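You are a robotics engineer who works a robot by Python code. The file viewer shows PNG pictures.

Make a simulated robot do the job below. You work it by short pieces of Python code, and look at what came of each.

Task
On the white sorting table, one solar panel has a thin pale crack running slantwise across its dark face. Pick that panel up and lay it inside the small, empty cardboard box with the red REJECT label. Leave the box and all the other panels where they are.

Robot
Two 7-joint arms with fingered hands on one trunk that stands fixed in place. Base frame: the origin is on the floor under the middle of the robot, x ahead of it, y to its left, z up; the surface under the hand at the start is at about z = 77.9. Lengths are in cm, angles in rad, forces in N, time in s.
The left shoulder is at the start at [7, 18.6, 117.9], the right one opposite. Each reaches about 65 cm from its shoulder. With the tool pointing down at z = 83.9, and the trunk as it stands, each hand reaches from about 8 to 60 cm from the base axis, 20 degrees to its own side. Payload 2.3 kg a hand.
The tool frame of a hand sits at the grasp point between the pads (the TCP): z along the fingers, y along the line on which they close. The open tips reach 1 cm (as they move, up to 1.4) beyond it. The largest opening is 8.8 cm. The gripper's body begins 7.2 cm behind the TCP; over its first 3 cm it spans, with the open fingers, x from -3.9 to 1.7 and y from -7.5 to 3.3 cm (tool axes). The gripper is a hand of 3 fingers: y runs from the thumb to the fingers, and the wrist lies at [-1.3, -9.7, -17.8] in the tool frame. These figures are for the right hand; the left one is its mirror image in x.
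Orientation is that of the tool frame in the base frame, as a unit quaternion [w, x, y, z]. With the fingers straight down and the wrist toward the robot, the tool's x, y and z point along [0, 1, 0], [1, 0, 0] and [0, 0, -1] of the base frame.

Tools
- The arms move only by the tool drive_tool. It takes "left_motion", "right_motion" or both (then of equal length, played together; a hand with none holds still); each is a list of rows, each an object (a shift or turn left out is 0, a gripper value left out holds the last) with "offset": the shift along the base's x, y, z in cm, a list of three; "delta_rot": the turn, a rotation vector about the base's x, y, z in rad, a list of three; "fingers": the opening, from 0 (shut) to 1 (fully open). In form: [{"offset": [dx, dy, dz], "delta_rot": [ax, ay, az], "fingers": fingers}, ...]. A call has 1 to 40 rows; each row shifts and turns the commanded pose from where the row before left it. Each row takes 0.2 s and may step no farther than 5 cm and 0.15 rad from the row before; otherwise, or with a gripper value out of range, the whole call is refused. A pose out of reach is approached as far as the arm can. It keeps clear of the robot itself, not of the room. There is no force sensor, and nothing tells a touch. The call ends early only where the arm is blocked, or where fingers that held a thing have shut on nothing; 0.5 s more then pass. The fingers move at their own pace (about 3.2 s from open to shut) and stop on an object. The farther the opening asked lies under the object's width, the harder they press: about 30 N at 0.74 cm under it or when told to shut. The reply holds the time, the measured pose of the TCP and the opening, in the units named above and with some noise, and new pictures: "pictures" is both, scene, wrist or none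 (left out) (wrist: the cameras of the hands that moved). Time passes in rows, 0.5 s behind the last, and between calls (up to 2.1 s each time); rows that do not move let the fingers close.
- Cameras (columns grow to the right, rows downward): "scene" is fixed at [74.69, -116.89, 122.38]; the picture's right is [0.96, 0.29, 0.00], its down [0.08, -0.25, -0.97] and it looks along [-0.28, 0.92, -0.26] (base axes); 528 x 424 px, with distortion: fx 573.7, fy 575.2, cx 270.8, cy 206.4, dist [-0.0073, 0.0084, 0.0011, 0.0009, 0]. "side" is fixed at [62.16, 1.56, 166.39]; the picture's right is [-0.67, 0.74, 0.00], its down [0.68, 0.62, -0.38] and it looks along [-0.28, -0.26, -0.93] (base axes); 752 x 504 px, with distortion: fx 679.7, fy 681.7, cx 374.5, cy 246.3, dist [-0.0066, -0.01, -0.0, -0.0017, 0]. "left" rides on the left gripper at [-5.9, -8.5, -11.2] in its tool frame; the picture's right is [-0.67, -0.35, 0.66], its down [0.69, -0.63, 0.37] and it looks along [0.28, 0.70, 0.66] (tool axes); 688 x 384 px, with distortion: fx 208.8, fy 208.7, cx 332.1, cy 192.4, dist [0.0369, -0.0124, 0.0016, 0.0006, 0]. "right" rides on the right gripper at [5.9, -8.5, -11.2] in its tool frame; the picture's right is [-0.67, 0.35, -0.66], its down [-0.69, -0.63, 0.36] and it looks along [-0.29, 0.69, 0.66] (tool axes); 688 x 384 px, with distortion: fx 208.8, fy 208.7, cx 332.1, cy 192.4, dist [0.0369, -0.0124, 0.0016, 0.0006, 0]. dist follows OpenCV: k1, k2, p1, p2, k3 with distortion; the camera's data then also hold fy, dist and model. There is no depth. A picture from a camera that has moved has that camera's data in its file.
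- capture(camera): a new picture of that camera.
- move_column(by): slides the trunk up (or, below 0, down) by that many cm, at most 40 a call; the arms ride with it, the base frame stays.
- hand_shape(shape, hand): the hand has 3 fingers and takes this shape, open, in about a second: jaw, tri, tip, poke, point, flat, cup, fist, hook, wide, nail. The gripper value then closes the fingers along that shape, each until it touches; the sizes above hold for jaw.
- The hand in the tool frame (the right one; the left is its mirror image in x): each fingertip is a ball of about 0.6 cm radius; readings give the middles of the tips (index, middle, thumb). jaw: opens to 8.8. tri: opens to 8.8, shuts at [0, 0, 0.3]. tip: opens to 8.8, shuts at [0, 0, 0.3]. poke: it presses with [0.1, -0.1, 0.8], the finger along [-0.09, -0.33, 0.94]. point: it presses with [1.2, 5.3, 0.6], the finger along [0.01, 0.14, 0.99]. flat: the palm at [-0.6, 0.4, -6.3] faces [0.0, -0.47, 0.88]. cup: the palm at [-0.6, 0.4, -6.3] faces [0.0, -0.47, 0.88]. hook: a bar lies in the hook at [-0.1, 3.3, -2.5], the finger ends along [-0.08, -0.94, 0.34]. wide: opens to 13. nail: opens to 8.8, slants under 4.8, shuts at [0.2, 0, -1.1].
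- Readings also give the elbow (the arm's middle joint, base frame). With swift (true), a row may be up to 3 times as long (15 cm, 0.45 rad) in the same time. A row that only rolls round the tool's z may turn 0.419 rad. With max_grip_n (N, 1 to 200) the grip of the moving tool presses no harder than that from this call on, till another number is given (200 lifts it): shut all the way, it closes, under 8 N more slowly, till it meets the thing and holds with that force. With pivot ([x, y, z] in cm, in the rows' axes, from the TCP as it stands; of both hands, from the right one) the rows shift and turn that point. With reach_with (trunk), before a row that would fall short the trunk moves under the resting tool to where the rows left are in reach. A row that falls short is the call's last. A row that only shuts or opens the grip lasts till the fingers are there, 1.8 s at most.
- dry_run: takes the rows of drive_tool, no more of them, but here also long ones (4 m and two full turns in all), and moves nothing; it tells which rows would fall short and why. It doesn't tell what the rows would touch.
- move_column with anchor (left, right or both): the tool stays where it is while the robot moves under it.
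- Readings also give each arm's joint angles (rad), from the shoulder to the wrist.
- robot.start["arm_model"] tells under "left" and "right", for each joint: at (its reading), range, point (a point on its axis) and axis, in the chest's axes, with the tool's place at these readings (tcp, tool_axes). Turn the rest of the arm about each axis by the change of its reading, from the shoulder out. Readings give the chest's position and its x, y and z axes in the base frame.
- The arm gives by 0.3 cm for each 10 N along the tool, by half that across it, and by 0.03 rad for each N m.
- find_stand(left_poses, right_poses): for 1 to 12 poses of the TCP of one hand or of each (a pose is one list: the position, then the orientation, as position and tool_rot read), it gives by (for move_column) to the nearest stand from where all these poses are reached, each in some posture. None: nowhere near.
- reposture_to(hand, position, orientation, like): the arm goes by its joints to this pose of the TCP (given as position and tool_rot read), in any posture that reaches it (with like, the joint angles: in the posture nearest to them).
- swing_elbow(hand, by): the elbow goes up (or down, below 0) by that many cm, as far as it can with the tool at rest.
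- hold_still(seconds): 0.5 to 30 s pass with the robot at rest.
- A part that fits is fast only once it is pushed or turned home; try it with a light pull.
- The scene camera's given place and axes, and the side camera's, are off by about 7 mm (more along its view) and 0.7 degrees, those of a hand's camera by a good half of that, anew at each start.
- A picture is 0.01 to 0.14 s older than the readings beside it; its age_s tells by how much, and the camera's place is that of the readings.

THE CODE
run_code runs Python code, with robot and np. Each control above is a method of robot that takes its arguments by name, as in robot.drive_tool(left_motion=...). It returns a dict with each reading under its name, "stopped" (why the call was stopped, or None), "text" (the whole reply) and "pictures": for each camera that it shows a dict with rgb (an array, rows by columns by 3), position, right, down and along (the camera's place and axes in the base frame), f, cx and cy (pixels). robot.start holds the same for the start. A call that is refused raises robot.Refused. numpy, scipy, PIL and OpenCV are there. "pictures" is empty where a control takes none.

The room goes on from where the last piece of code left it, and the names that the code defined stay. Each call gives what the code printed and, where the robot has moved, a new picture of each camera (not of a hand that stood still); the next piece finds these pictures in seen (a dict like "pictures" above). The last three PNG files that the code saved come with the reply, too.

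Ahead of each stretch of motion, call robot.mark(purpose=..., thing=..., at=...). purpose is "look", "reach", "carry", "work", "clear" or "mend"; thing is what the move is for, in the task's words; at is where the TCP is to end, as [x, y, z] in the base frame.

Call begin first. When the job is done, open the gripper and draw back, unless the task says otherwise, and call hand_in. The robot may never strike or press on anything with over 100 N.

Request:
begin()

```text
The code runs in /workdir/runs/start0.
clock: 0.0
left_position: [40.35, 1.39, 112.97]
left_tool_rot: [-0.001, 0.707, 0.707, 0.0]
left_width: 8.77
left_shape: jaw
left_fingertips: [[-0.5, 4.87, 0.23], [0.92, 4.99, 0.29], [-0.02, -4.93, 0.01]]
left_joint angles: [2.538, 0.201, 1.051, 1.81, 1.799, 1.072, -1.672]
left_elbow: [21.04, 21.11, 135.71]
right_position: [31.78, -32.57, 105.32]
right_tool_rot: [-0.001, 0.708, 0.706, 0.0]
right_width: 8.76
right_shape: jaw
right_fingertips: [[0.43, 4.94, 0.22], [-0.84, 4.97, 0.26], [-0.04, -4.99, 0.14]]
right_joint angles: [2.573, -0.143, -1.059, 2.328, -1.527, 1.004, 1.037]
right_elbow: [20.45, -17.69, 136.51]
trunk travel left (down, up): [-73.7, 10.3]
chest position: [0.39, -0.18, 117.98]
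chest axes: [[1.0, 0.0, -0.004], [0.0, 1.0, 0.0013], [0.004, -0.0013, 1.0]]
at 0 s; pictures: scene, right, left, side
```

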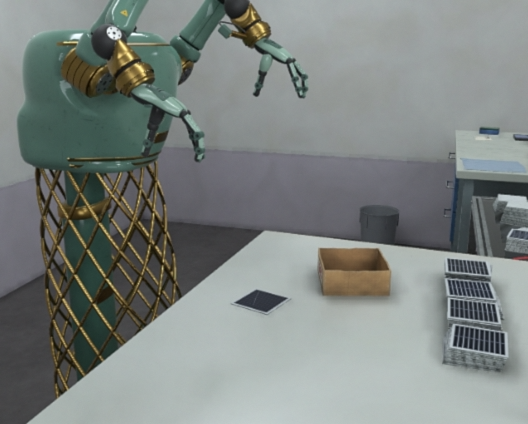

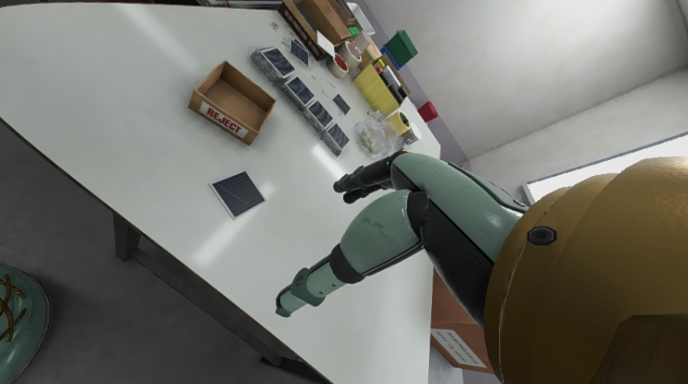

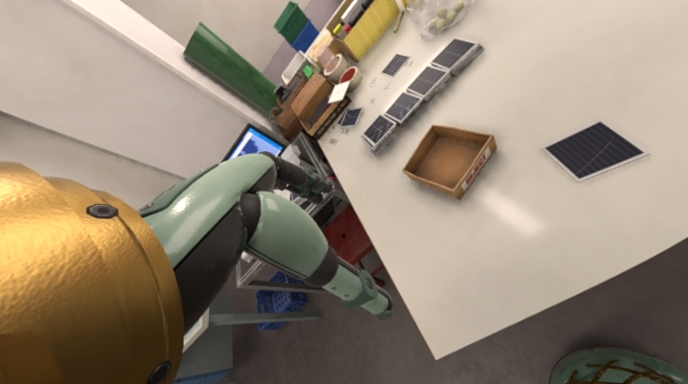

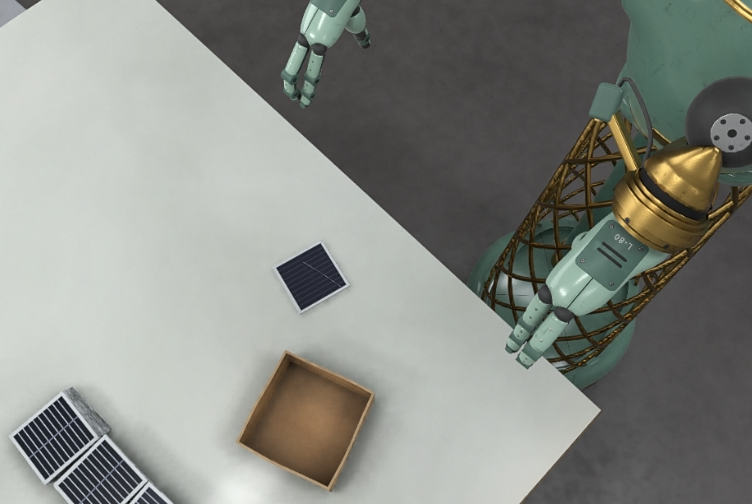

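```python
from PIL import Image
import cv2
S=robot.start
print(S.keys())
for k,v in S['pictures'].items():
    print(k,{a:(b if a!='rgb' else b.shape) for a,b in v.items()})
print(S['arm_model'])
def crop(p,x0,y0,x1,y1,s,name):
    im=Image.fromarray(p['rgb'][y0:y1,x0:x1]).resize(((x1-x0)*s,(y1-y0)*s),Image.BICUBIC); im.save(name)
P=S['pictures']
crop(P['side'],260,230,360,330,9,'a.png')
crop(P['scene'],220,270,310,330,10,'b.png')
crop(P['left'],530,110,660,200,7,'c.png')
```

```text
dict_keys(['stopped', 'text', 'clock', 'left_position', 'left_tool_rot', 'left_width', 'left_shape', 'left_fingertips', 'left_joint angles', 'left_elbow', 'right_position', 'right_tool_rot', 'right_width', 'right_shape', 'right_fingertips', 'right_joint angles', 'right_elbow', 'trunk travel left (down, up)', 'chest position', 'chest axes', 'pictures', 'arm_model'])
scene {'position': array([  74.69, -116.89,  122.38]), 'right': array([0.9563, 0.2924, 0.    ]), 'down': array([ 0.0755, -0.2471, -0.966 ]), 'along': array([-0.2825,  0.9238, -0.2584]), 'f': 573.7, 'cx': 270.8, 'cy': 206.4, 'fy': 575.2, 'dist': array([-0.0073,  0.0084,  0.0011,  0.0009,  0.    ]), 'model': 'radial', 'age_s': 0.092, 'rgb': (424, 528, 3)}
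right {'position': array([ 23.14, -26.75, 116.64]), 'right': array([ 0.3477, -0.6709,  0.6549]), 'down': array([-0.6298, -0.6846, -0.3669]), 'along': array([ 0.6946, -0.285 , -0.6606]), 'f': 208.8, 'cx': 332.1, 'cy': 192.4, 'fy': 208.7, 'dist': array([ 0.0369, -0.0124,  0.0016,  0.0006,  0.    ]), 'model': 'radial', 'age_s': 0.02, 'rgb': (384, 688, 3)}
left {'position': array([ 31.76,  -4.6 , 124.16]), 'right': array([-0.3484, -0.6698, -0.6557]), 'down': array([-0.6304,  0.6852, -0.3649]), 'along': array([ 0.6937,  0.2862, -0.661 ]), 'f': 208.8, 'cx': 332.1, 'cy': 192.4, 'fy': 208.7, 'dist': array([ 0.0369, -0.0124,  0.0016,  0.0006,  0.    ]), 'model': 'radial', 'age_s': 0.047, 'rgb': (384, 688, 3)}
side {'position': array([ 62.16,   1.56, 166.39]), 'right': array([-0.6735,  0.7392,  0.    ]), 'down': array([ 0.6839,  0.6231, -0.3795]), 'along': array([-0.2805, -0.2556, -0.9252]), 'f': 679.7, 'cx': 374.5, 'cy': 246.3, 'fy': 681.7, 'dist': array([-0.0066, -0.01  , -0.    , -0.0017,  0.    ]), 'model': 'radial', 'age_s': 0.047, 'rgb': (504, 752, 3)}
{'left': {'at': [2.53719, 0.19984, 1.05139, 1.80991, 1.79856, 1.07181, -1.67255], 'range': [[-1.15192, 2.96706], [-0.40143, 2.56563], [-2.56563, 2.56563], [0.03491, 2.51327], [-2.86234, 2.86234], [-2.00713, 2.00713], [-3.00197, 3.00197]], 'point': [[6.52, 13.37, -0.02], [6.52, 18.75, -0.03], [10.32, 20.12, 5.52], [20.36, 21.35, 18.16], [24.32, 15.43, 17.7], [29.51, 2.88, 13.03], [32.85, 2.87, 8.66]], 'axis': [[0.0, -1.0, 0.0013], [-0.8251, 0.0007, 0.5649], [-0.5537, -0.1996, -0.8084], [0.6606, 0.4858, -0.5724], [-0.3614, 0.8741, 0.3246], [0.7902, 0.1023, 0.6043], [-0.6076, 0.0012, 0.7943]], 'slides': [False, False, False, False, False, False, False], 'tcp': [39.32, 1.58, -4.68], 'tool_axes': [[0.0001, 1.0, -0.0014], [1.0, -0.0001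, 0.0072], [0.0072, -0.0014, -1.0]]}, 'right': {'at': [2.57314, -0.14364, -1.06029, 2.32775, -1.52769, 1.00374, 1.03638], 'range': [[-1.15192, 2.96706], [-0.40143, 2.56563], [-2.56563, 2.56563], [0.03491, 2.51327], [-2.86234, 2.86234], [-2.00713, 2.00713], [-3.00197, 3.00197]], 'point': [[6.52, -13.07, 0.02], [6.52, -18.44, 0.02], [10.16, -17.45, 5.76], [19.74, -17.13, 18.79], [21.29, -23.17, 15.31], [21.07, -33.61, 5.45], [24.41, -33.61, 1.08]], 'axis': [[0.0, -1.0, 0.0013], [0.8449, -0.0007, -0.5349], [0.5294, 0.1442, 0.836], [0.6997, 0.4829, -0.5264], [-0.0149, -0.7269, -0.6866], [0.6835, -0.5086, 0.5237], [0.6076, -0.0012, -0.7942]], 'slides': [False, False, False, False, False, False, False], 'tcp': [30.89, -32.36, -12.27], 'tool_axes': [[0.0001, 1.0, -0.0015], [1.0, -0.0001, 0.0073], [0.0073, -0.0015, -1.0]]}}
at 0 s; pictures: a.png, b.png, c.png
```

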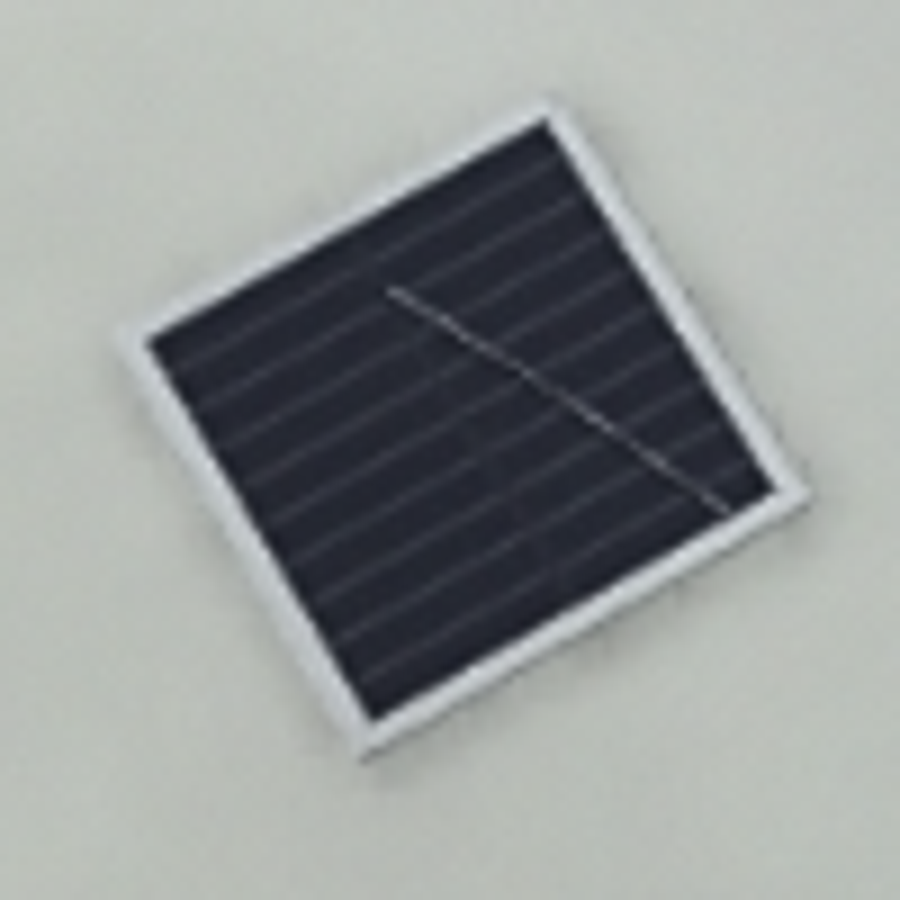

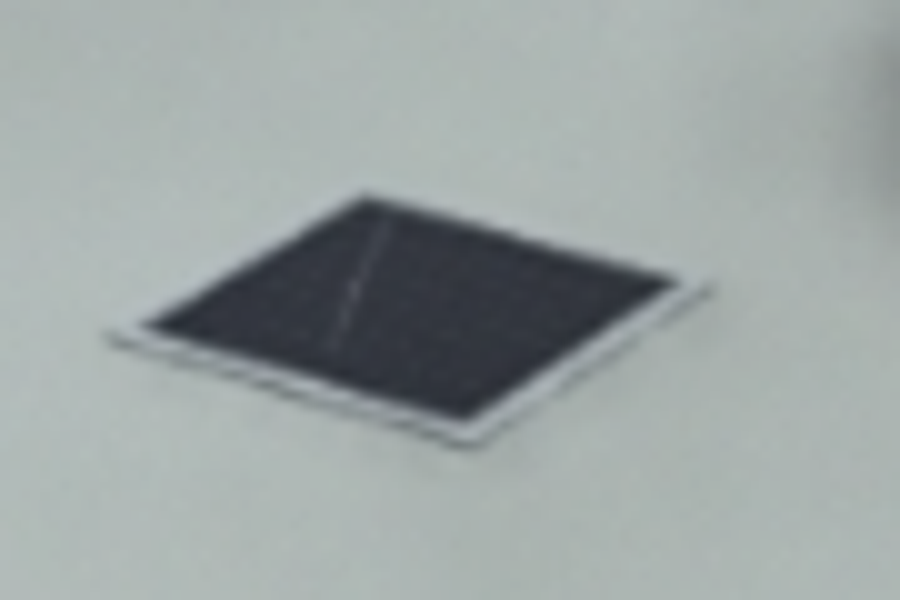

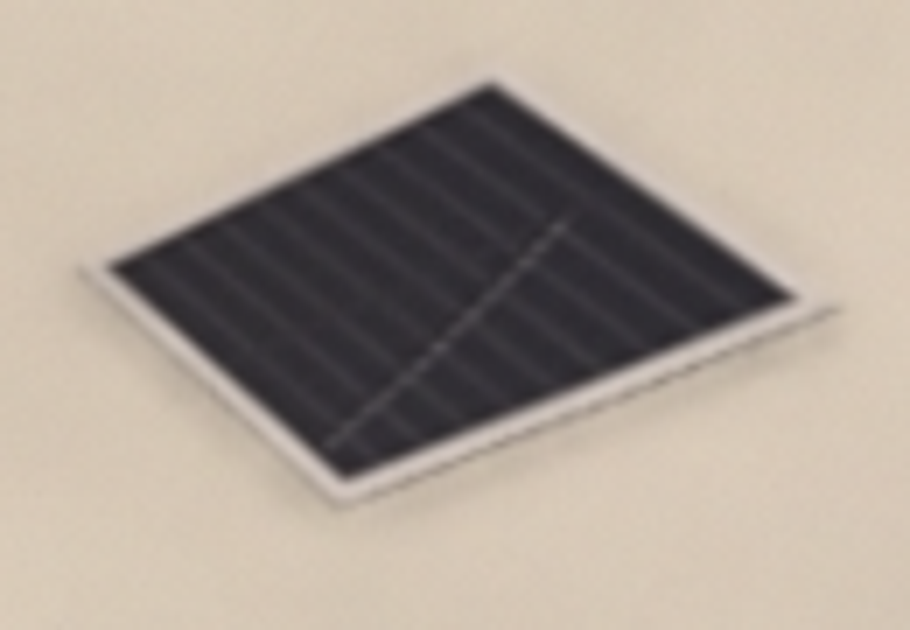

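```python
def K(p): return np.array([[p['f'],0,p['cx']],[0,p['fy'],p['cy']],[0,0,1.]])
def ray(p,uv):
    n=cv2.undistortPoints(np.array([[uv]],float),K(p),np.array(p['dist'],float))[0,0]
    d=n[0]*np.array(p['right'])+n[1]*np.array(p['down'])+np.array(p['along'])
    return np.array(p['position'],float),d/np.linalg.norm(d)
def onz(p,uv,z):
    o,d=ray(p,uv); return o+d*(z-o[2])/d[2]
def proj(p,X):
    X=np.atleast_2d(np.array(X,float))-p['position']
    R=np.array([p['right'],p['down'],p['along']])
    c=X@R.T
    return cv2.projectPoints(c,np.zeros(3),np.zeros(3),K(p),np.array(p['dist'],float))[0][:,0]
def tri(obs):
    A=np.zeros((3,3));b=np.zeros(3)
    for p,uv in obs:
        o,d=ray(p,uv);M=np.eye(3)-np.outer(d,d);A+=M;b+=M@o
    X=np.linalg.solve(A,b)
    return X,[np.round(proj(p,X)[0]-uv,1) for p,uv in obs]
def un(x0,y0,s,pts): return [((x+.5)/s-.5+x0,(y+.5)/s-.5+y0) for x,y in pts]
# dark corners
sd=un(260,230,9,[(549,117),(781,489),(371,724),(143,343)])
sc=un(220,270,10,[(138,326),(365,192),(685,282),(466,423)])
lf=un(530,110,7,[(802,298),(343,485),(103,268),(492,78)])
np.set_printoptions(precision=2,suppress=True)
for i in range(4):
    print(tri([(P['side'],sd[i]),(P['scene'],sc[i]),(P['left'],lf[i])]))
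    print('  ',onz(P['side'],sd[i],78.2),onz(P['scene'],sc[i],78.2),onz(P['left'],lf[i],78.2))
so=un(260,230,9,[(553,92),(812,493),(361,754),(113,335)])
Q=np.array([onz(P['side'],u,78.2) for u in so]);print(Q,Q.mean(0),[np.linalg.norm(Q[i]-Q[i-1]) for i in range(4)])
crop(P['right'],195,155,280,235,10,'a.png')
crop(P['side'],225,340,390,500,6,'b.png')
crop(P['scene'],305,235,405,305,9,'c.png')
```

```text
(array([ 40.55, -28.35,  79.45]), [array([-0.6,  0.7]), array([-0.4, -0.3]), array([0.4, 0.3])])
   [ 40.11 -28.79  78.2 ] [ 39.66 -25.87  78.2 ] [ 40.85 -29.04  78.2 ]
(array([ 42.53, -21.55,  79.47]), [array([-0.4,  0.7]), array([-0.5, -0.2]), array([0.1, 0. ])])
   [ 42.13 -21.92  78.2 ] [ 41.69 -18.77  78.2 ] [ 42.84 -22.03  78.2 ]
(array([ 49.27, -23.53,  79.35]), [array([-0.4,  0.9]), array([-0.9, -0.1]), array([-0.2, -0.2])])
   [ 48.98 -23.92  78.2 ] [ 48.75 -21.04  78.2 ] [ 49.67 -24.    78.2 ]
(array([ 47.31, -30.34,  79.39]), [array([-0.5,  0.5]), array([-0.4, -0.2]), array([0.1, 0.1])])
   [ 47.01 -30.79  78.2 ] [ 46.64 -27.99  78.2 ] [ 47.75 -31.04  78.2 ]
[[ 39.76 -29.04  78.2 ]
 [ 41.86 -21.52  78.2 ]
 [ 49.41 -23.7   78.2 ]
 [ 47.23 -31.22  78.2 ]] [ 44.56 -26.37  78.2 ] [np.float64(7.780331687010108), np.float64(7.798645743156719), np.float64(7.858466476357417), np.float64(7.834285122850626)]
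at 0 s; pictures: a.png, b.png, c.png
```

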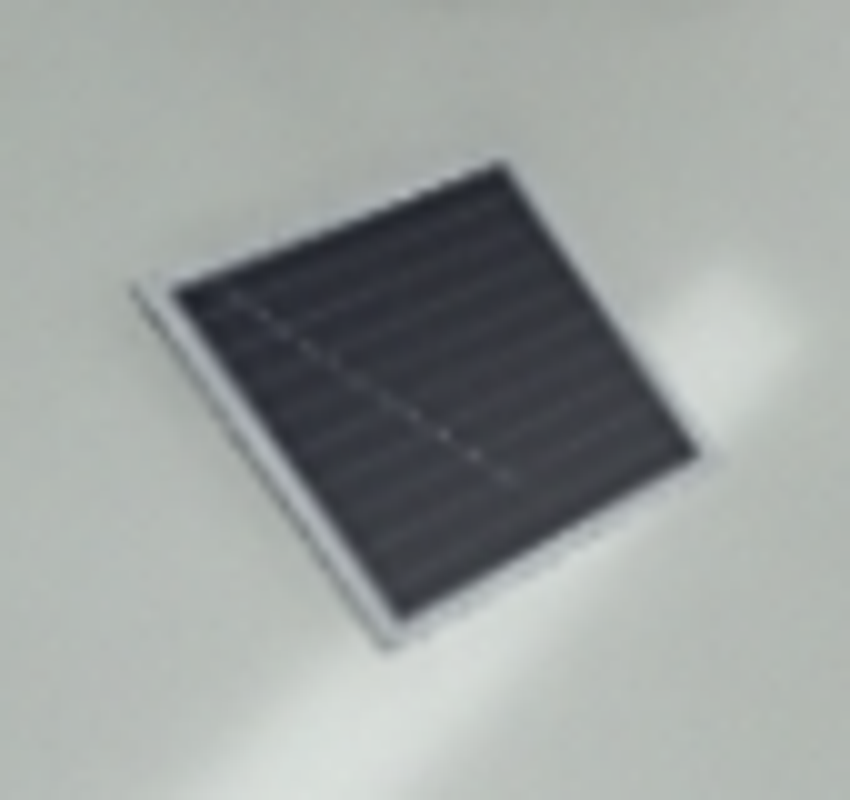

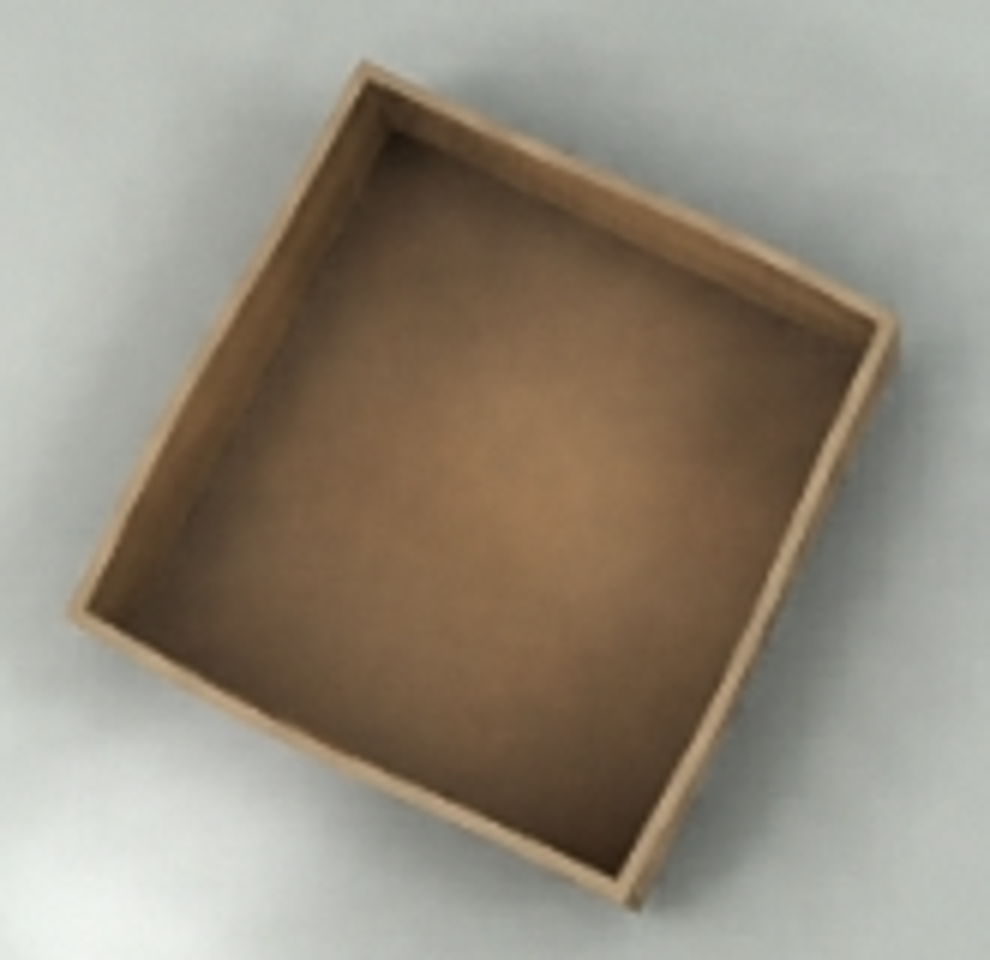

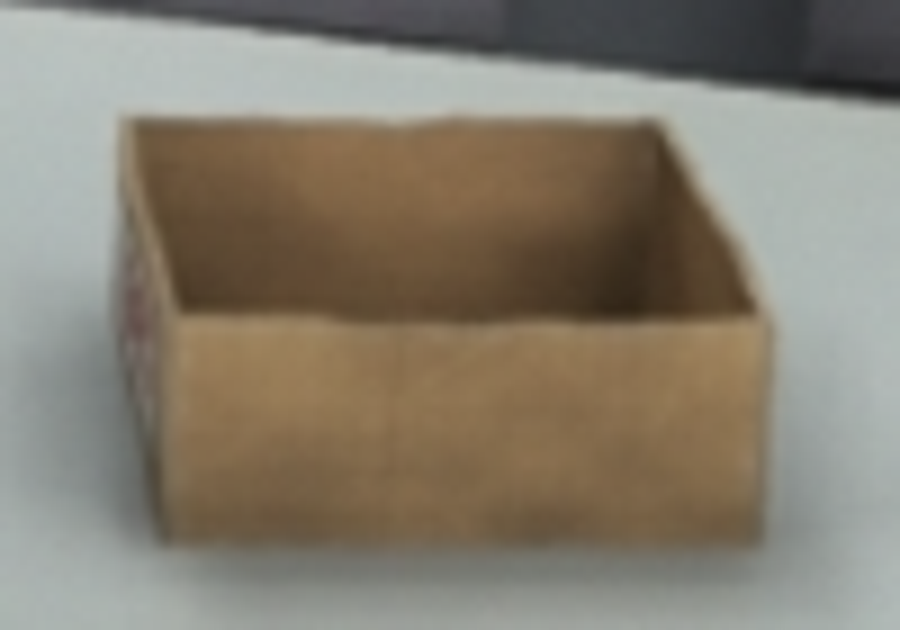

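```python
rt=un(195,155,10,[(400,625),(170,291),(503,160),(702,455)])
for i in range(4):
    print(tri([(P['side'],sd[i]),(P['scene'],sc[i]),(P['left'],lf[i]),(P['right'],rt[i])]))
    print('  LR',tri([(P['left'],lf[i]),(P['right'],rt[i])]))
crop(P['right'],180,50,285,155,9,'a.png')
crop(P['left'],395,115,505,210,9,'b.png')
crop(P['scene'],425,245,528,385,7,'c.png')
```

```text
(array([ 40.46, -28.5 ,  79.32]), [array([-0.9, -0. ]), array([-1.1,  0.7]), array([1.9, 0.3]), array([ 0. , -2.1])])
  LR (array([ 40.7 , -28.85,  78.42]), [array([0.4, 0.8]), array([ 0.7, -0.3])])
(array([ 42.48, -21.73,  79.32]), [array([-1.1,  0. ]), array([-1. ,  0.9]), array([ 1.5, -0.2]), array([-0.7, -2.2])])
  LR (array([ 42.79, -21.97,  78.31]), [array([0. , 0.1]), array([ 0.2, -0. ])])
(array([ 49.22, -23.7 ,  79.19]), [array([-0.9,  0.2]), array([-1.4,  1. ]), array([ 1. , -0.3]), array([-0.3, -1.9])])
  LR (array([ 49.62, -23.96,  78.24]), [array([0.1, 0.2]), array([ 0.2, -0.1])])
(array([ 47.22, -30.49,  79.22]), [array([-0.6, -0.2]), array([-1.2,  1. ]), array([1.6, 0.2]), array([ 0.2, -2.1])])
  LR (array([ 47.6 , -30.91,  78.24]), [array([0.3, 0.8]), array([ 0.7, -0.2])])
at 0 s; pictures: a.png, b.png, c.png
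```

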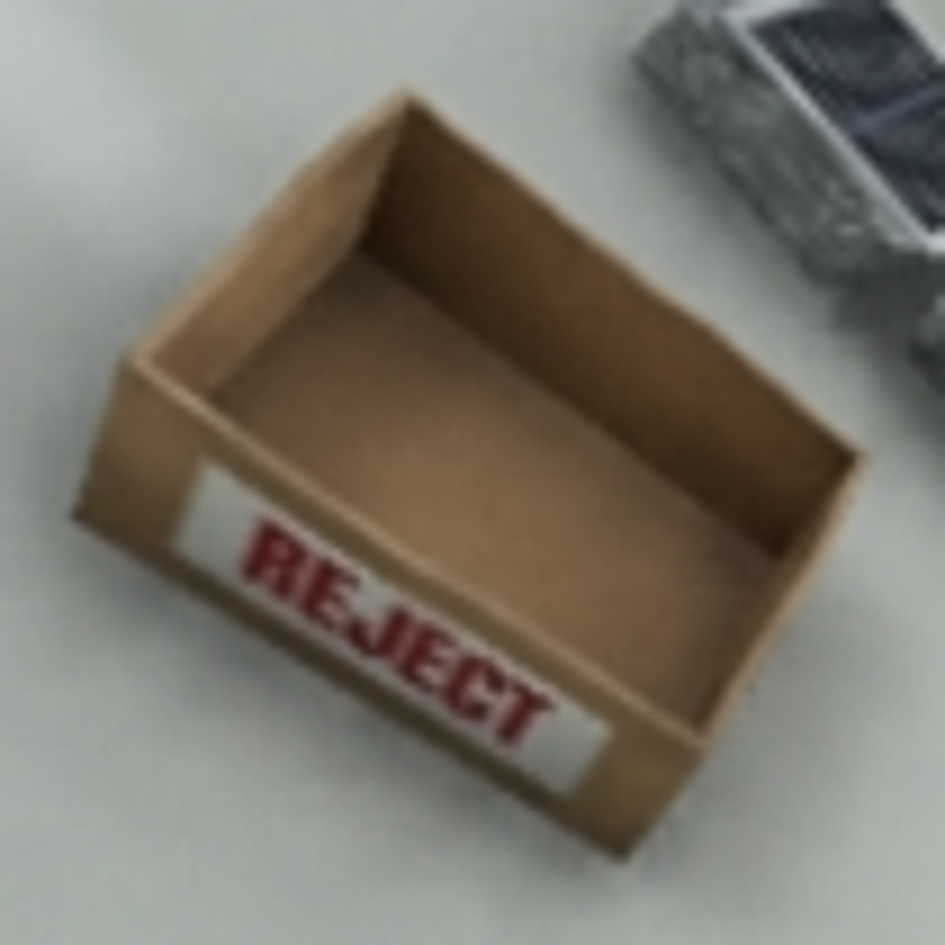

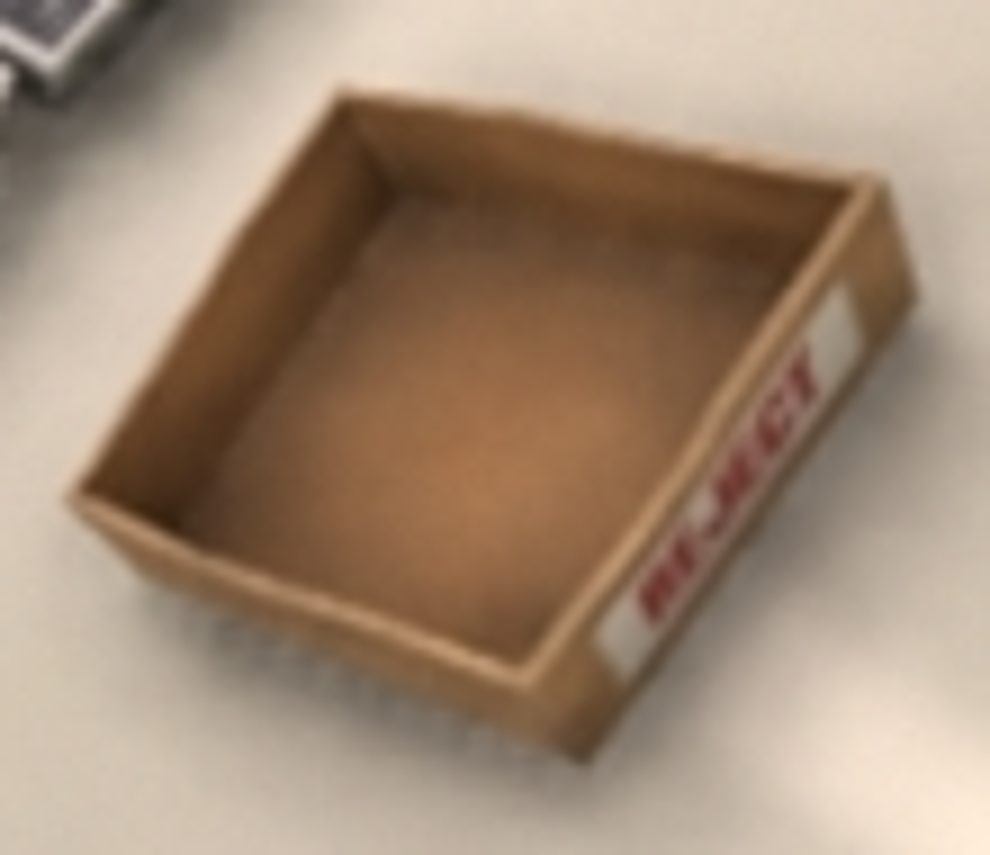

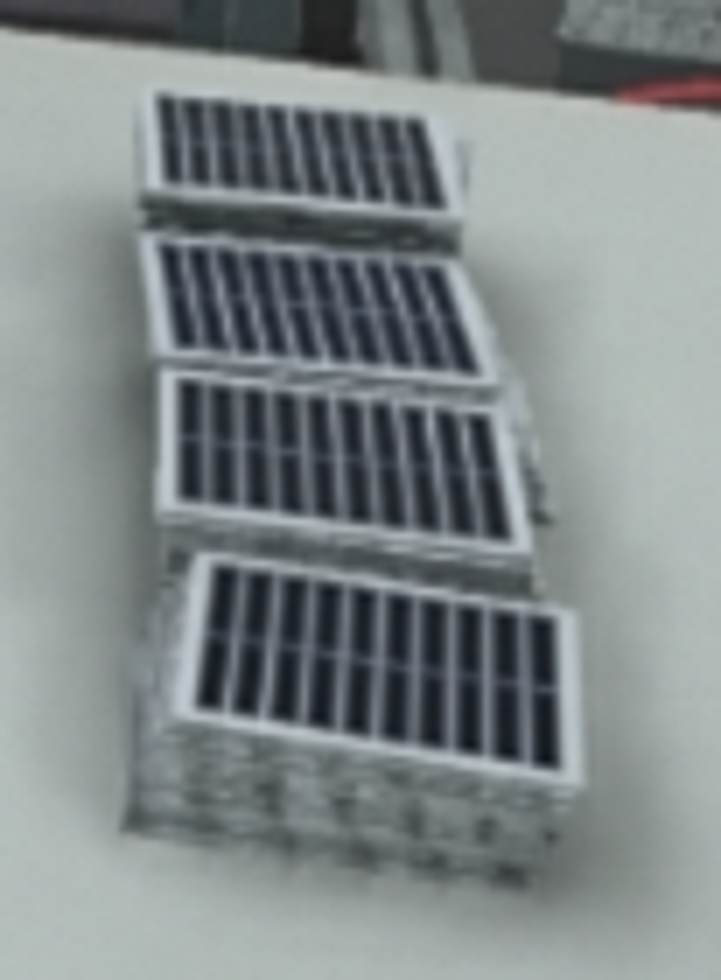

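```python
def tile(items,name,s=10):
    ims=[np.array(Image.fromarray(p['rgb'][y0:y0+h,x0:x0+w]).resize((w*s,h*s),Image.BICUBIC)) for p,x0,y0,w,h in items]
    Image.fromarray(np.hstack(ims)).save(name)
tile([(P['side'],580,390,40,40),(P['scene'],245,210,40,40),(P['left'],417,335,40,40)],'a.png')
from scipy.spatial.transform import Rotation as Rot
def Rq(q): return Rot.from_quat([q[1],q[2],q[3],q[0]])
def tips(r,h): return np.array(r[h+'_position'])+Rq(r[h+'_tool_rot']).apply(np.array(r[h+'_fingertips']))
def cropm(p,x0,y0,x1,y1,s,pts=None,rad=None):
    im=np.array(Image.fromarray(p['rgb'][y0:y1,x0:x1]).resize(((x1-x0)*s,(y1-y0)*s),Image.BICUBIC))
    if pts is not None:
        for X,u in zip(pts,proj(p,pts)):
            c=(int((u[0]-x0+.5)*s),int((u[1]-y0+.5)*s))
            cv2.circle(im,c,2,(255,0,0),-1)
            if rad: cv2.circle(im,c,int(rad*p['f']*s/np.dot(X-p['position'],p['along'])),(255,0,0),1)
    return im
T=np.vstack([tips(S,'left'),tips(S,'right')])
Image.fromarray(np.hstack([cropm(P['side'],270,20,380,120,6,T,.6),cropm(P['side'],490,290,590,390,6,T,.6)])).save('b.png')
Image.fromarray(np.hstack([cropm(P['scene'],130,100,220,180,7,T,.6),cropm(P['scene'],240,35,320,115,7,T,.6)])).save('c.png')
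```

```text
at 0 s; pictures: a.png, b.png, c.png
```

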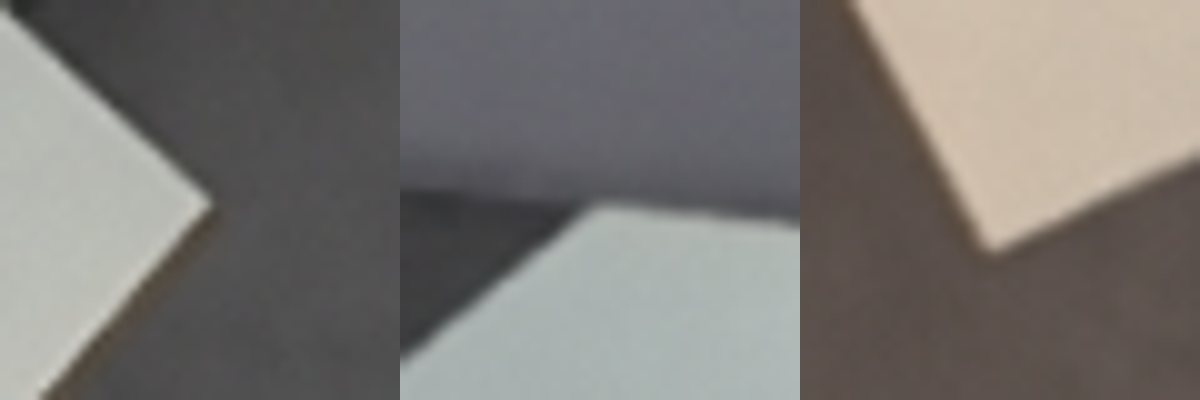

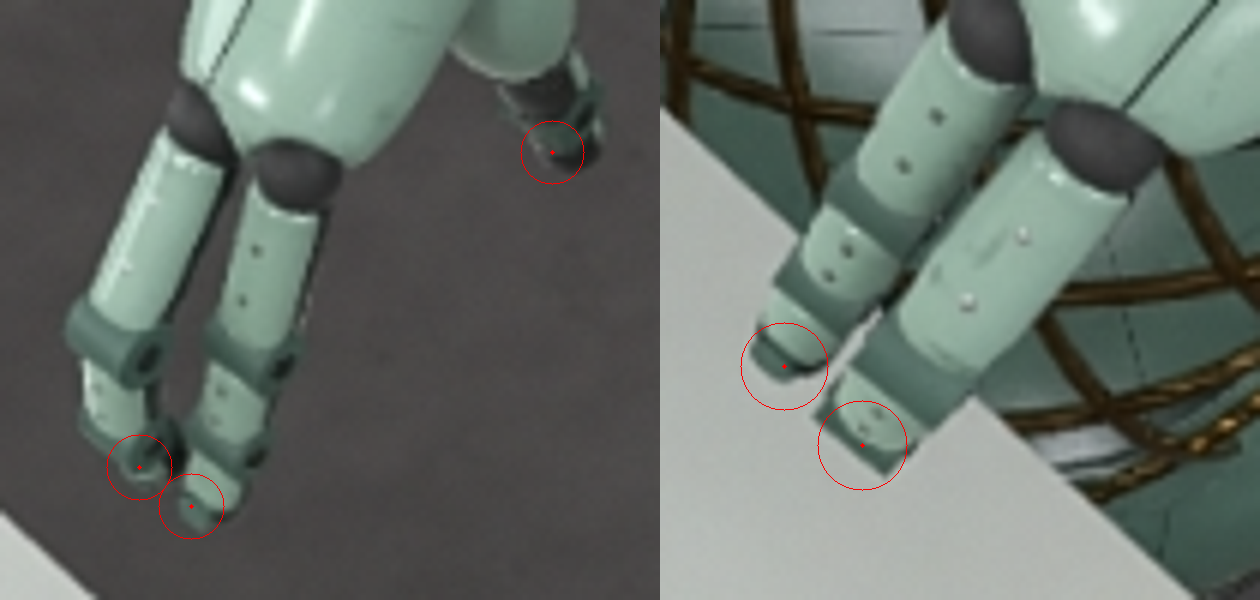

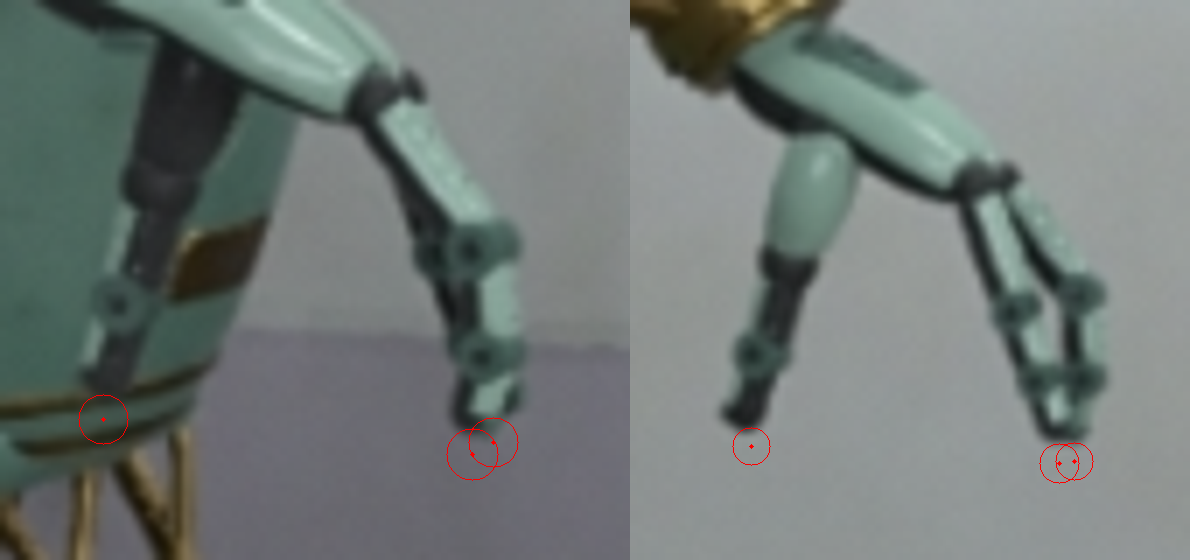

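```python
from scipy.optimize import least_squares
obs=[]
for i in range(4):
    for c,l in (('side',sd),('scene',sc),('left',lf),('right',rt)): obs.append((c,P[c],'p%d'%i,l[i],.4))
def add(c,x0,y0,s,d,sig=.6,p=None):
    for k,v in d.items(): obs.append((c,P[c] if p is None else p,k,un(x0,y0,s,[v])[0],sig))
add('side',225,340,6,dict(A=(365,58),B=(897,317),C=(627,900),D=(68,613),Cb=(638,912)))
add('scene',305,235,9,dict(A=(173,318),B=(121,116),C=(663,118),D=(772,318),Ab=(165,546),Db=(762,546)))
add('right',180,50,9,dict(B=(128,357),C=(405,87),D=(873,455),A=(704,750),Bb=(74,517),Ab=(624,862)))
add('left',395,115,9,dict(A=(882,175),B=(527,690),C=(63,498),D=(338,87),Ab=(920,298),Bb=(585,768)))
add('side',580,390,10,dict(T=(214,203)));add('scene',245,210,10,dict(T=(193,203)));add('left',417,335,10,dict(T=(190,257)))
known={'Ri':T[3],'Rm':T[4],'Rt':T[5],'Li':T[0],'Lm':T[1],'Lt':T[2]}
add('scene',130,100,7,dict(Rt=(105,375),Rm=(478,405)),1.)
add('scene',240,35,7,dict(Lt=(115,408),Li=(425,420)),1.)
add('side',270,20,6,dict(Rt=(570,140),Rm=(153,452),Ri=(206,497)),1.5)
def adj(p,x):
    q=dict(p);R=np.array([p['right'],p['down'],p['along']]).T
    q['position']=np.array(p['position'])+R@x[:3]
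    R2=R@Rot.from_rotvec(x[3:]).as_matrix()
    q['right'],q['down'],q['along']=R2.T
    return q
cams=['side','scene','left','right']
def BA():
    names=sorted({o[2] for o in obs if o[2] not in known})
    x0=np.zeros(24+3*len(names))
    for j,n in enumerate(names):
        o=[o for o in obs if o[2]==n][0]; x0[24+3*j:27+3*j]=onz(o[1],o[3],80)
    def f(x):
        r=[];pt=dict(known);pt.update({n:x[24+3*j:27+3*j] for j,n in enumerate(names)})
        for i,c in enumerate(cams):
            k=1 if i<2 else .55
            r+=list(x[6*i:6*i+3]/(np.array([.45,.45,.7])*k))+list(x[6*i+3:6*i+6]/(.008*k))
        for c,p,n,uv,sig in obs:
            i=cams.index(c); r+=list((proj(adj(p,x[6*i:6*i+6]),pt[n])[0]-uv)/sig)
        for n in ('Ab','Bb','Cb','Db'):
            r.append((pt[n][2]-pt['T'][2])/.05); r+=list((pt[n][:2]-pt[n[0]][:2])/.15)
        r.append((pt['T'][2]-77.9)/.2)
        for i in range(1,4): r.append((pt['p%d'%i][2]-pt['p0'][2])/.03)
        return np.array(r)
    s=least_squares(f,x0)
    print('cost',2*s.cost,len(s.fun)-len(x0))
    return {c:s.x[6*i:6*i+6] for i,c in enumerate(cams)},{n:s.x[24+3*j:27+3*j] for j,n in enumerate(names)}
cal,pt=BA()
for c in cal: print(c,cal[c][:3],np.degrees(cal[c][3:]))
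for n in pt: print(n,pt[n])
zp=pt['p0'][2]
Q=np.array([onz(adj(P['side'],cal['side']),u,zp) for u in so]);print(Q,Q.mean(0),[np.linalg.norm(Q[i]-Q[i-1]) for i in range(4)])
D=np.array([pt['p%d'%i] for i in range(4)]);print(D.mean(0),[(np.linalg.norm(D[i]-D[i-1]),np.degrees(np.arctan2(*(D[i]-D[i-1])[1::-1]))) for i in range(4)])
B=np.array([pt[n] for n in 'ABCD']);print(B.mean(0),[(np.linalg.norm(B[i]-B[i-1]),np.degrees(np.arctan2(*(B[i]-B[i-1])[1::-1]))) for i in range(4)])
```

```text
cost 22.05633249848271 75
side [-0.23  0.05 -0.28] [-0.2  -0.06  0.09]
scene [-0.28  0.3  -0.23] [-0.46  0.14  0.01]
left [-0.04  0.05  0.01] [ 0.09 -0.01  0.32]
right [ 0.02 -0.03 -0.13] [ 0.17 -0.05 -0.35]
A [ 55.19 -20.36  82.98]
Ab [ 55.24 -20.4   77.97]
B [51.64 -8.57 82.93]
Bb [51.67 -8.54 77.97]
C [63.44 -4.95 82.88]
Cb [63.48 -4.95 77.97]
D [ 67.   -16.81  82.98]
Db [ 67.03 -16.81  77.97]
T [33.   13.94 77.97]
p0 [ 40.66 -28.76  78.26]
p1 [ 42.71 -21.85  78.26]
p2 [ 49.52 -23.86  78.25]
p3 [ 47.51 -30.77  78.27]
[[ 40.31 -28.99  78.26]
 [ 42.41 -21.48  78.26]
 [ 49.96 -23.67  78.26]
 [ 47.78 -31.2   78.26]] [ 45.12 -26.34  78.26] [np.float64(7.784078386730646), np.float64(7.798612965047658), np.float64(7.863681506689035), np.float64(7.836383979465728)]
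[ 45.1  -26.31  78.26] [(np.float64(7.145366988229284), np.float64(163.59399501852008)), (np.float64(7.20105618553257), np.float64(73.48049409029119)), (np.float64(7.106551865313), np.float64(-16.413470824062554)), (np.float64(7.200169031049801), np.float64(-106.21059138459077))]
[ 59.32 -12.67  82.94] [(np.float64(12.329998561791337), np.float64(-163.22980650284578)), (np.float64(12.322604828999406), np.float64(106.76791440776711)), (np.float64(12.340208912742979), np.float64(17.062954777652855)), (np.float64(12.385981891441048), np.float64(-73.27812376508602))]
at 0 s; pictures: none, as the robot has not moved
```

```python
R0=Rot.from_matrix(np.array([[0,1,0],[1,0,0],[0,0,-1]]).T)
def Ryaw(d): return Rot.from_euler('z',d,degrees=True)*R0
def qof(R): q=R.as_quat(); return [float(q[3]),float(q[0]),float(q[1]),float(q[2])]
poses=[[45.1,-26.3,78.7]+qof(Ryaw(-16.4)),[45.1,-26.3,88]+qof(Ryaw(-16.4)),[59.3,-12.7,87]+qof(Ryaw(16.8)),[59.3,-12.7,79]+qof(Ryaw(16.8))]
print(robot.find_stand(right_poses=poses))
p0=np.array(S['right_position'])
rows=[dict(offset=list(np.array([45.1,-26.3,83])-p0),delta_rot=[0,0,np.radians(-16.4)]),dict(offset=[0,0,-4.3]),dict(offset=[0,0,8.3]),dict(offset=[14.2,13.6,0],delta_rot=[0,0,np.radians(33.2)]),dict(offset=[0,0,-8])]
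print(robot.dry_run(right_motion=rows))
Image.fromarray(np.hstack([cropm(P['right'],315,145,405,225,7,T[3:],.6),cropm(P['right'],260,250,350,330,7,T[3:],.6)])).save('a.png')
crop(P['right'],270,25,370,125,9,'b.png')
crop(P['left'],325,30,495,160,6,'c.png')
```

```text
{'stopped': None, 'text': 'by: None', 'by': None, 'pictures': {}}
{'stopped': None, 'text': 'right hand would fall short: row 4, 5 (row 4: the arm is stretched; short by 1.1 cm and 0.035 rad; the last pose is in reach with the trunk moved by -15.0 cm; with reach_with the robot looks for a place from which the rows are in reach)\nright fingertips at the last pose, as now bent (base frame): [[63.7, -10.8, 78.9], [64.2, -12.1, 78.8], [54.3, -14.1, 78.9]]', 'right hand would fall short': 'row 4, 5 (row 4: the arm is stretched; short by 1.1 cm and 0.035 rad; the last pose is in reach with the trunk moved by -15.0 cm; with reach_with the robot looks for a place from which the rows are in reach)', 'right fingertips at the last pose, as now bent (base frame)': [[63.7, -10.8, 78.9], [64.2, -12.1, 78.8], [54.3, -14.1, 78.9]], 'pictures': {}}
at 0 s; pictures: scene, side, a.png, b.png, c.png
```

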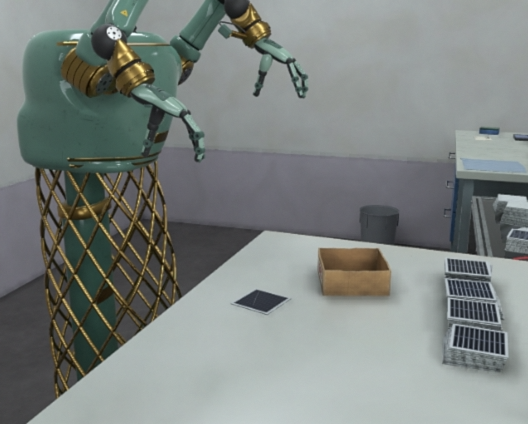

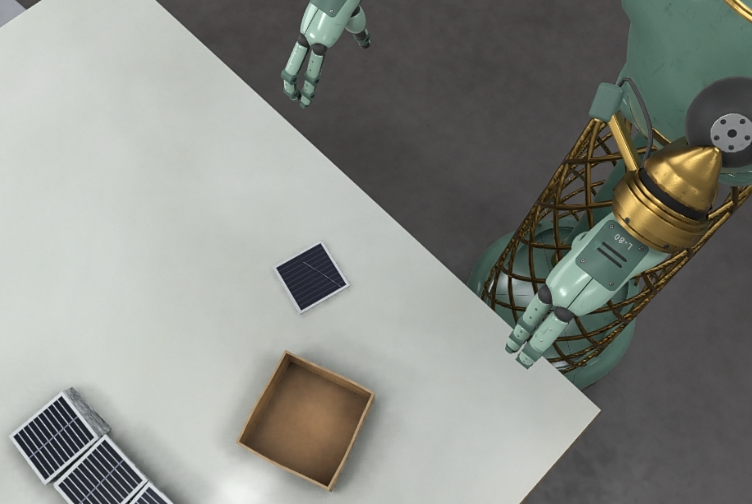

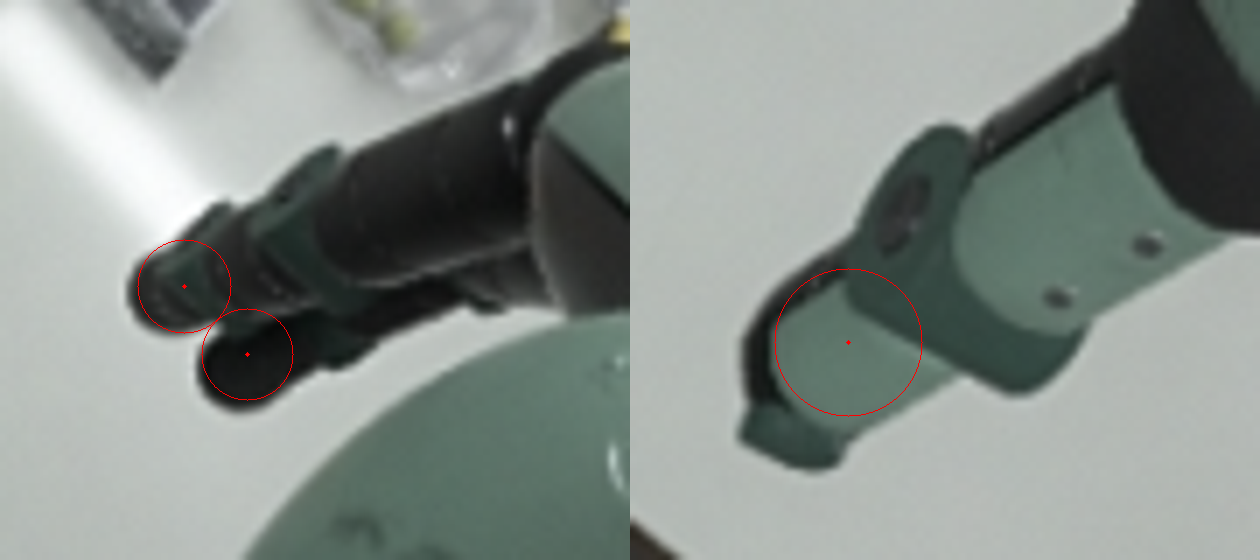

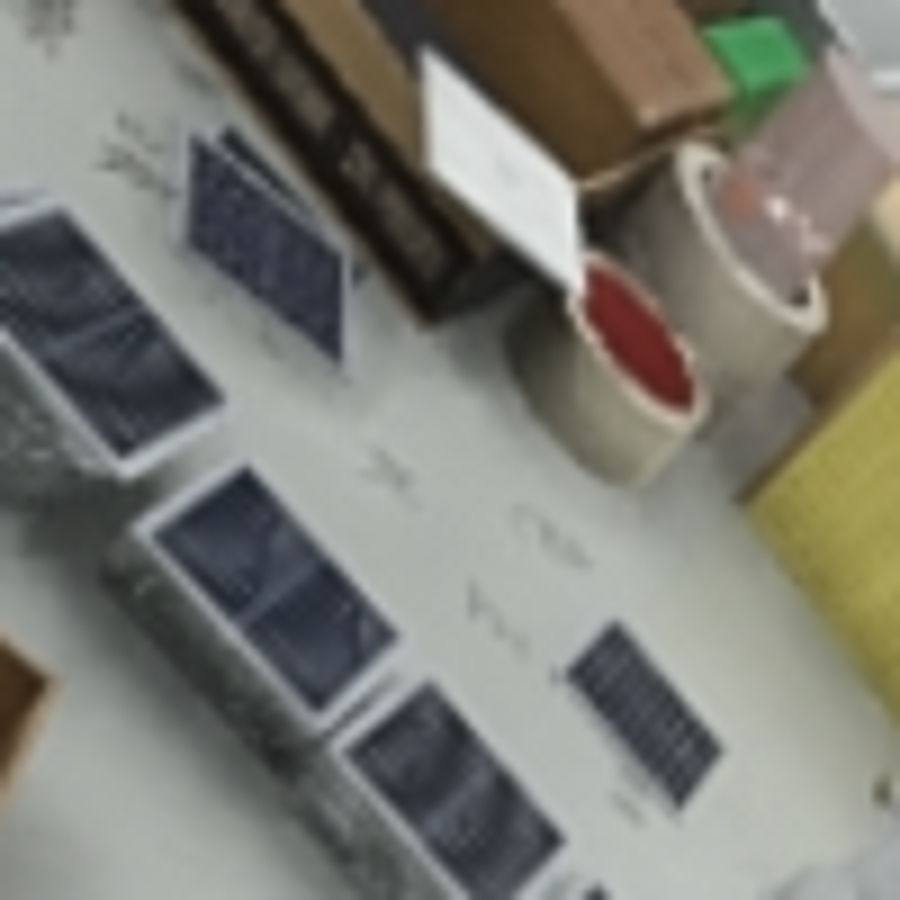

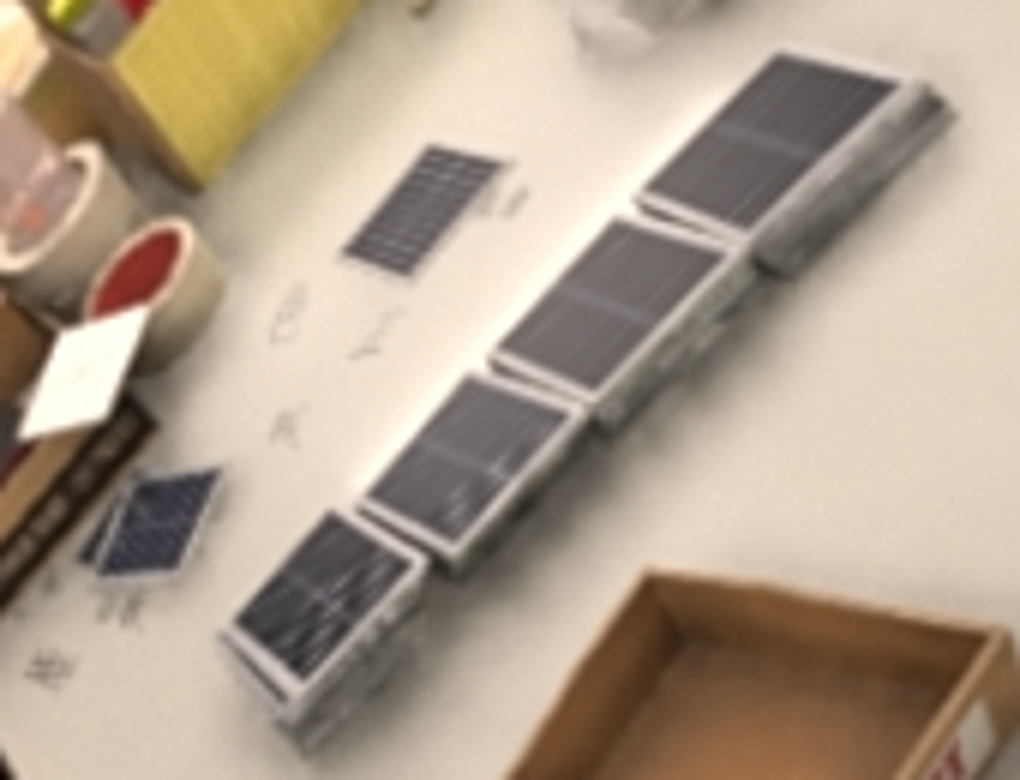

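```python
AM=S['arm_model']
def fk(h,q,allp=False):
    m=AM[h];R=np.eye(3);t=np.zeros(3);pts=[]
    for i in range(7):
        a=np.array(m['axis'][i]);p=np.array(m['point'][i]);pts.append(R@p+t)
        Ri=Rot.from_rotvec(a/np.linalg.norm(a)*(q[i]-m['at'][i])).as_matrix()
        t=t+R@(p-Ri@p);R=R@Ri
    out=(R@np.array(m['tcp'])+t,R@np.array(m['tool_axes']).T)
    return out+(np.array(pts),) if allp else out
CA=np.array(S['chest axes']).T;CP=np.array(S['chest position'])
def ik(h,pos,R,dz,q0=None):
    m=AM[h];lo,hi=np.array(m['range']).T
    q0=np.array(m['at']) if q0 is None else q0
    pc=CA.T@(np.array(pos)-CP-[0,0,dz]);Rc=CA.T@R.as_matrix()
    def f(q):
        p,Rr=fk(h,q);return np.r_[p-pc,20*Rot.from_matrix(Rr@Rc.T).as_rotvec(),.02*(q-q0)]
    s=least_squares(f,np.clip(q0,lo+.01,hi-.01),bounds=(lo,hi));return s.x,np.linalg.norm(s.fun[:6])
for dz in (0,-5,-10,-15,-20,-25):
    print(dz);q=None
    for p in poses:
        q,e=ik('right',p[:3],Rq(p[3:]),dz,q);print('  ',q,round(e,2),CA@fk('right',q,True)[2][3]+CP+[0,0,dz])
for p in poses: print(robot.find_stand(right_poses=[p])['text'])
```

```text
0
   [ 1.44 -0.29 -0.7   1.43 -0.37  0.55  1.21] 0.0 [ 28.82 -13.5  113.22]
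   [ 1.82 -0.34 -0.64  1.76 -0.62  0.59  1.29] 0.0 [ 28.7  -12.24 121.55]
   [ 1.35 -0.1  -0.59  0.21 -2.19  0.55  2.59] 1.0 [ 28.83 -17.6  111.1 ]
   [ 1.19 -0.07 -0.2   0.21 -2.48  0.3   2.49] 3.6 [ 27.26 -17.53 107.32]
-5
   [ 1.64 -0.33 -0.68  1.63 -0.5   0.59  1.26] 0.0 [ 29.07 -12.49 112.6 ]
   [ 2.02 -0.35 -0.62  1.86 -0.82  0.55  1.39] 0.0 [ 27.49 -12.09 120.85]
   [ 1.42 -0.14 -1.22  0.21 -1.6   0.76  2.62] 0.04 [ 29.48 -17.59 108.72]
   [ 1.28 -0.1  -0.57  0.21 -2.16  0.47  2.54] 1.82 [ 28.31 -17.58 104.61]
-10
   [ 1.83 -0.36 -0.66  1.78 -0.66  0.6   1.33] 0.0 [ 28.54 -11.9  111.9 ]
   [ 2.2  -0.37 -0.63  1.91 -1.1   0.54  1.6 ] 0.0 [ 25.65 -11.62 119.28]
   [ 1.63 -0.27 -1.02  0.54 -1.67  0.82  2.45] 0.0 [ 29.53 -14.52 108.14]
   [ 1.4  -0.1  -0.62  0.21 -2.18  0.61  2.62] 0.56 [ 29.13 -17.62 102.13]
-15
   [ 2.04 -0.37 -0.64  1.87 -0.86  0.57  1.44] 0.0 [ 27.27 -11.72 111.11]
   [ 2.35 -0.4  -0.68  1.9  -1.43  0.57  1.88] 0.0 [ 23.61 -11.01 116.81]
   [ 1.77 -0.26 -0.92  0.56 -1.81  0.89  2.5 ] 0.0 [ 29.31 -14.52 106.14]
   [ 1.56 -0.21 -0.91  0.43 -1.8   0.74  2.49] 0.0 [ 29.64 -15.66 101.22]
-20
   [ 2.23 -0.37 -0.63  1.91 -1.15  0.53  1.63] 0.0 [ 25.35 -11.64 109.78]
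   [ 2.49 -0.4  -0.7   1.85 -1.76  0.62  2.15] 0.0 [ 21.5  -11.04 114.03]
   [ 1.85 -0.18 -0.85  0.39 -2.    1.01  2.66] 0.0 [ 29.25 -16.12 102.76]
   [ 1.74 -0.24 -0.78  0.56 -1.92  0.79  2.48] 0.0 [ 29.49 -14.82 100.05]
-25
   [ 2.37 -0.4  -0.68  1.9  -1.47  0.57  1.92] 0.0 [ 23.3  -11.01 107.17]
   [ 2.58 -0.4  -0.74  1.74 -2.01  0.73  2.38] 0.0 [ 19.86 -11.11 110.41]
   [ 1.92 -0.09 -0.47  0.21 -2.47  1.1   2.81] 0.62 [ 29.09 -17.63  98.94]
   [ 1.89 -0.14 -0.4   0.52 -2.42  0.82  2.64] 0.0 [ 29.19 -16.22  98.08]
by: -10.0
by: 0.0
by: None
by: None
at 0 s; pictures: scene, side
```

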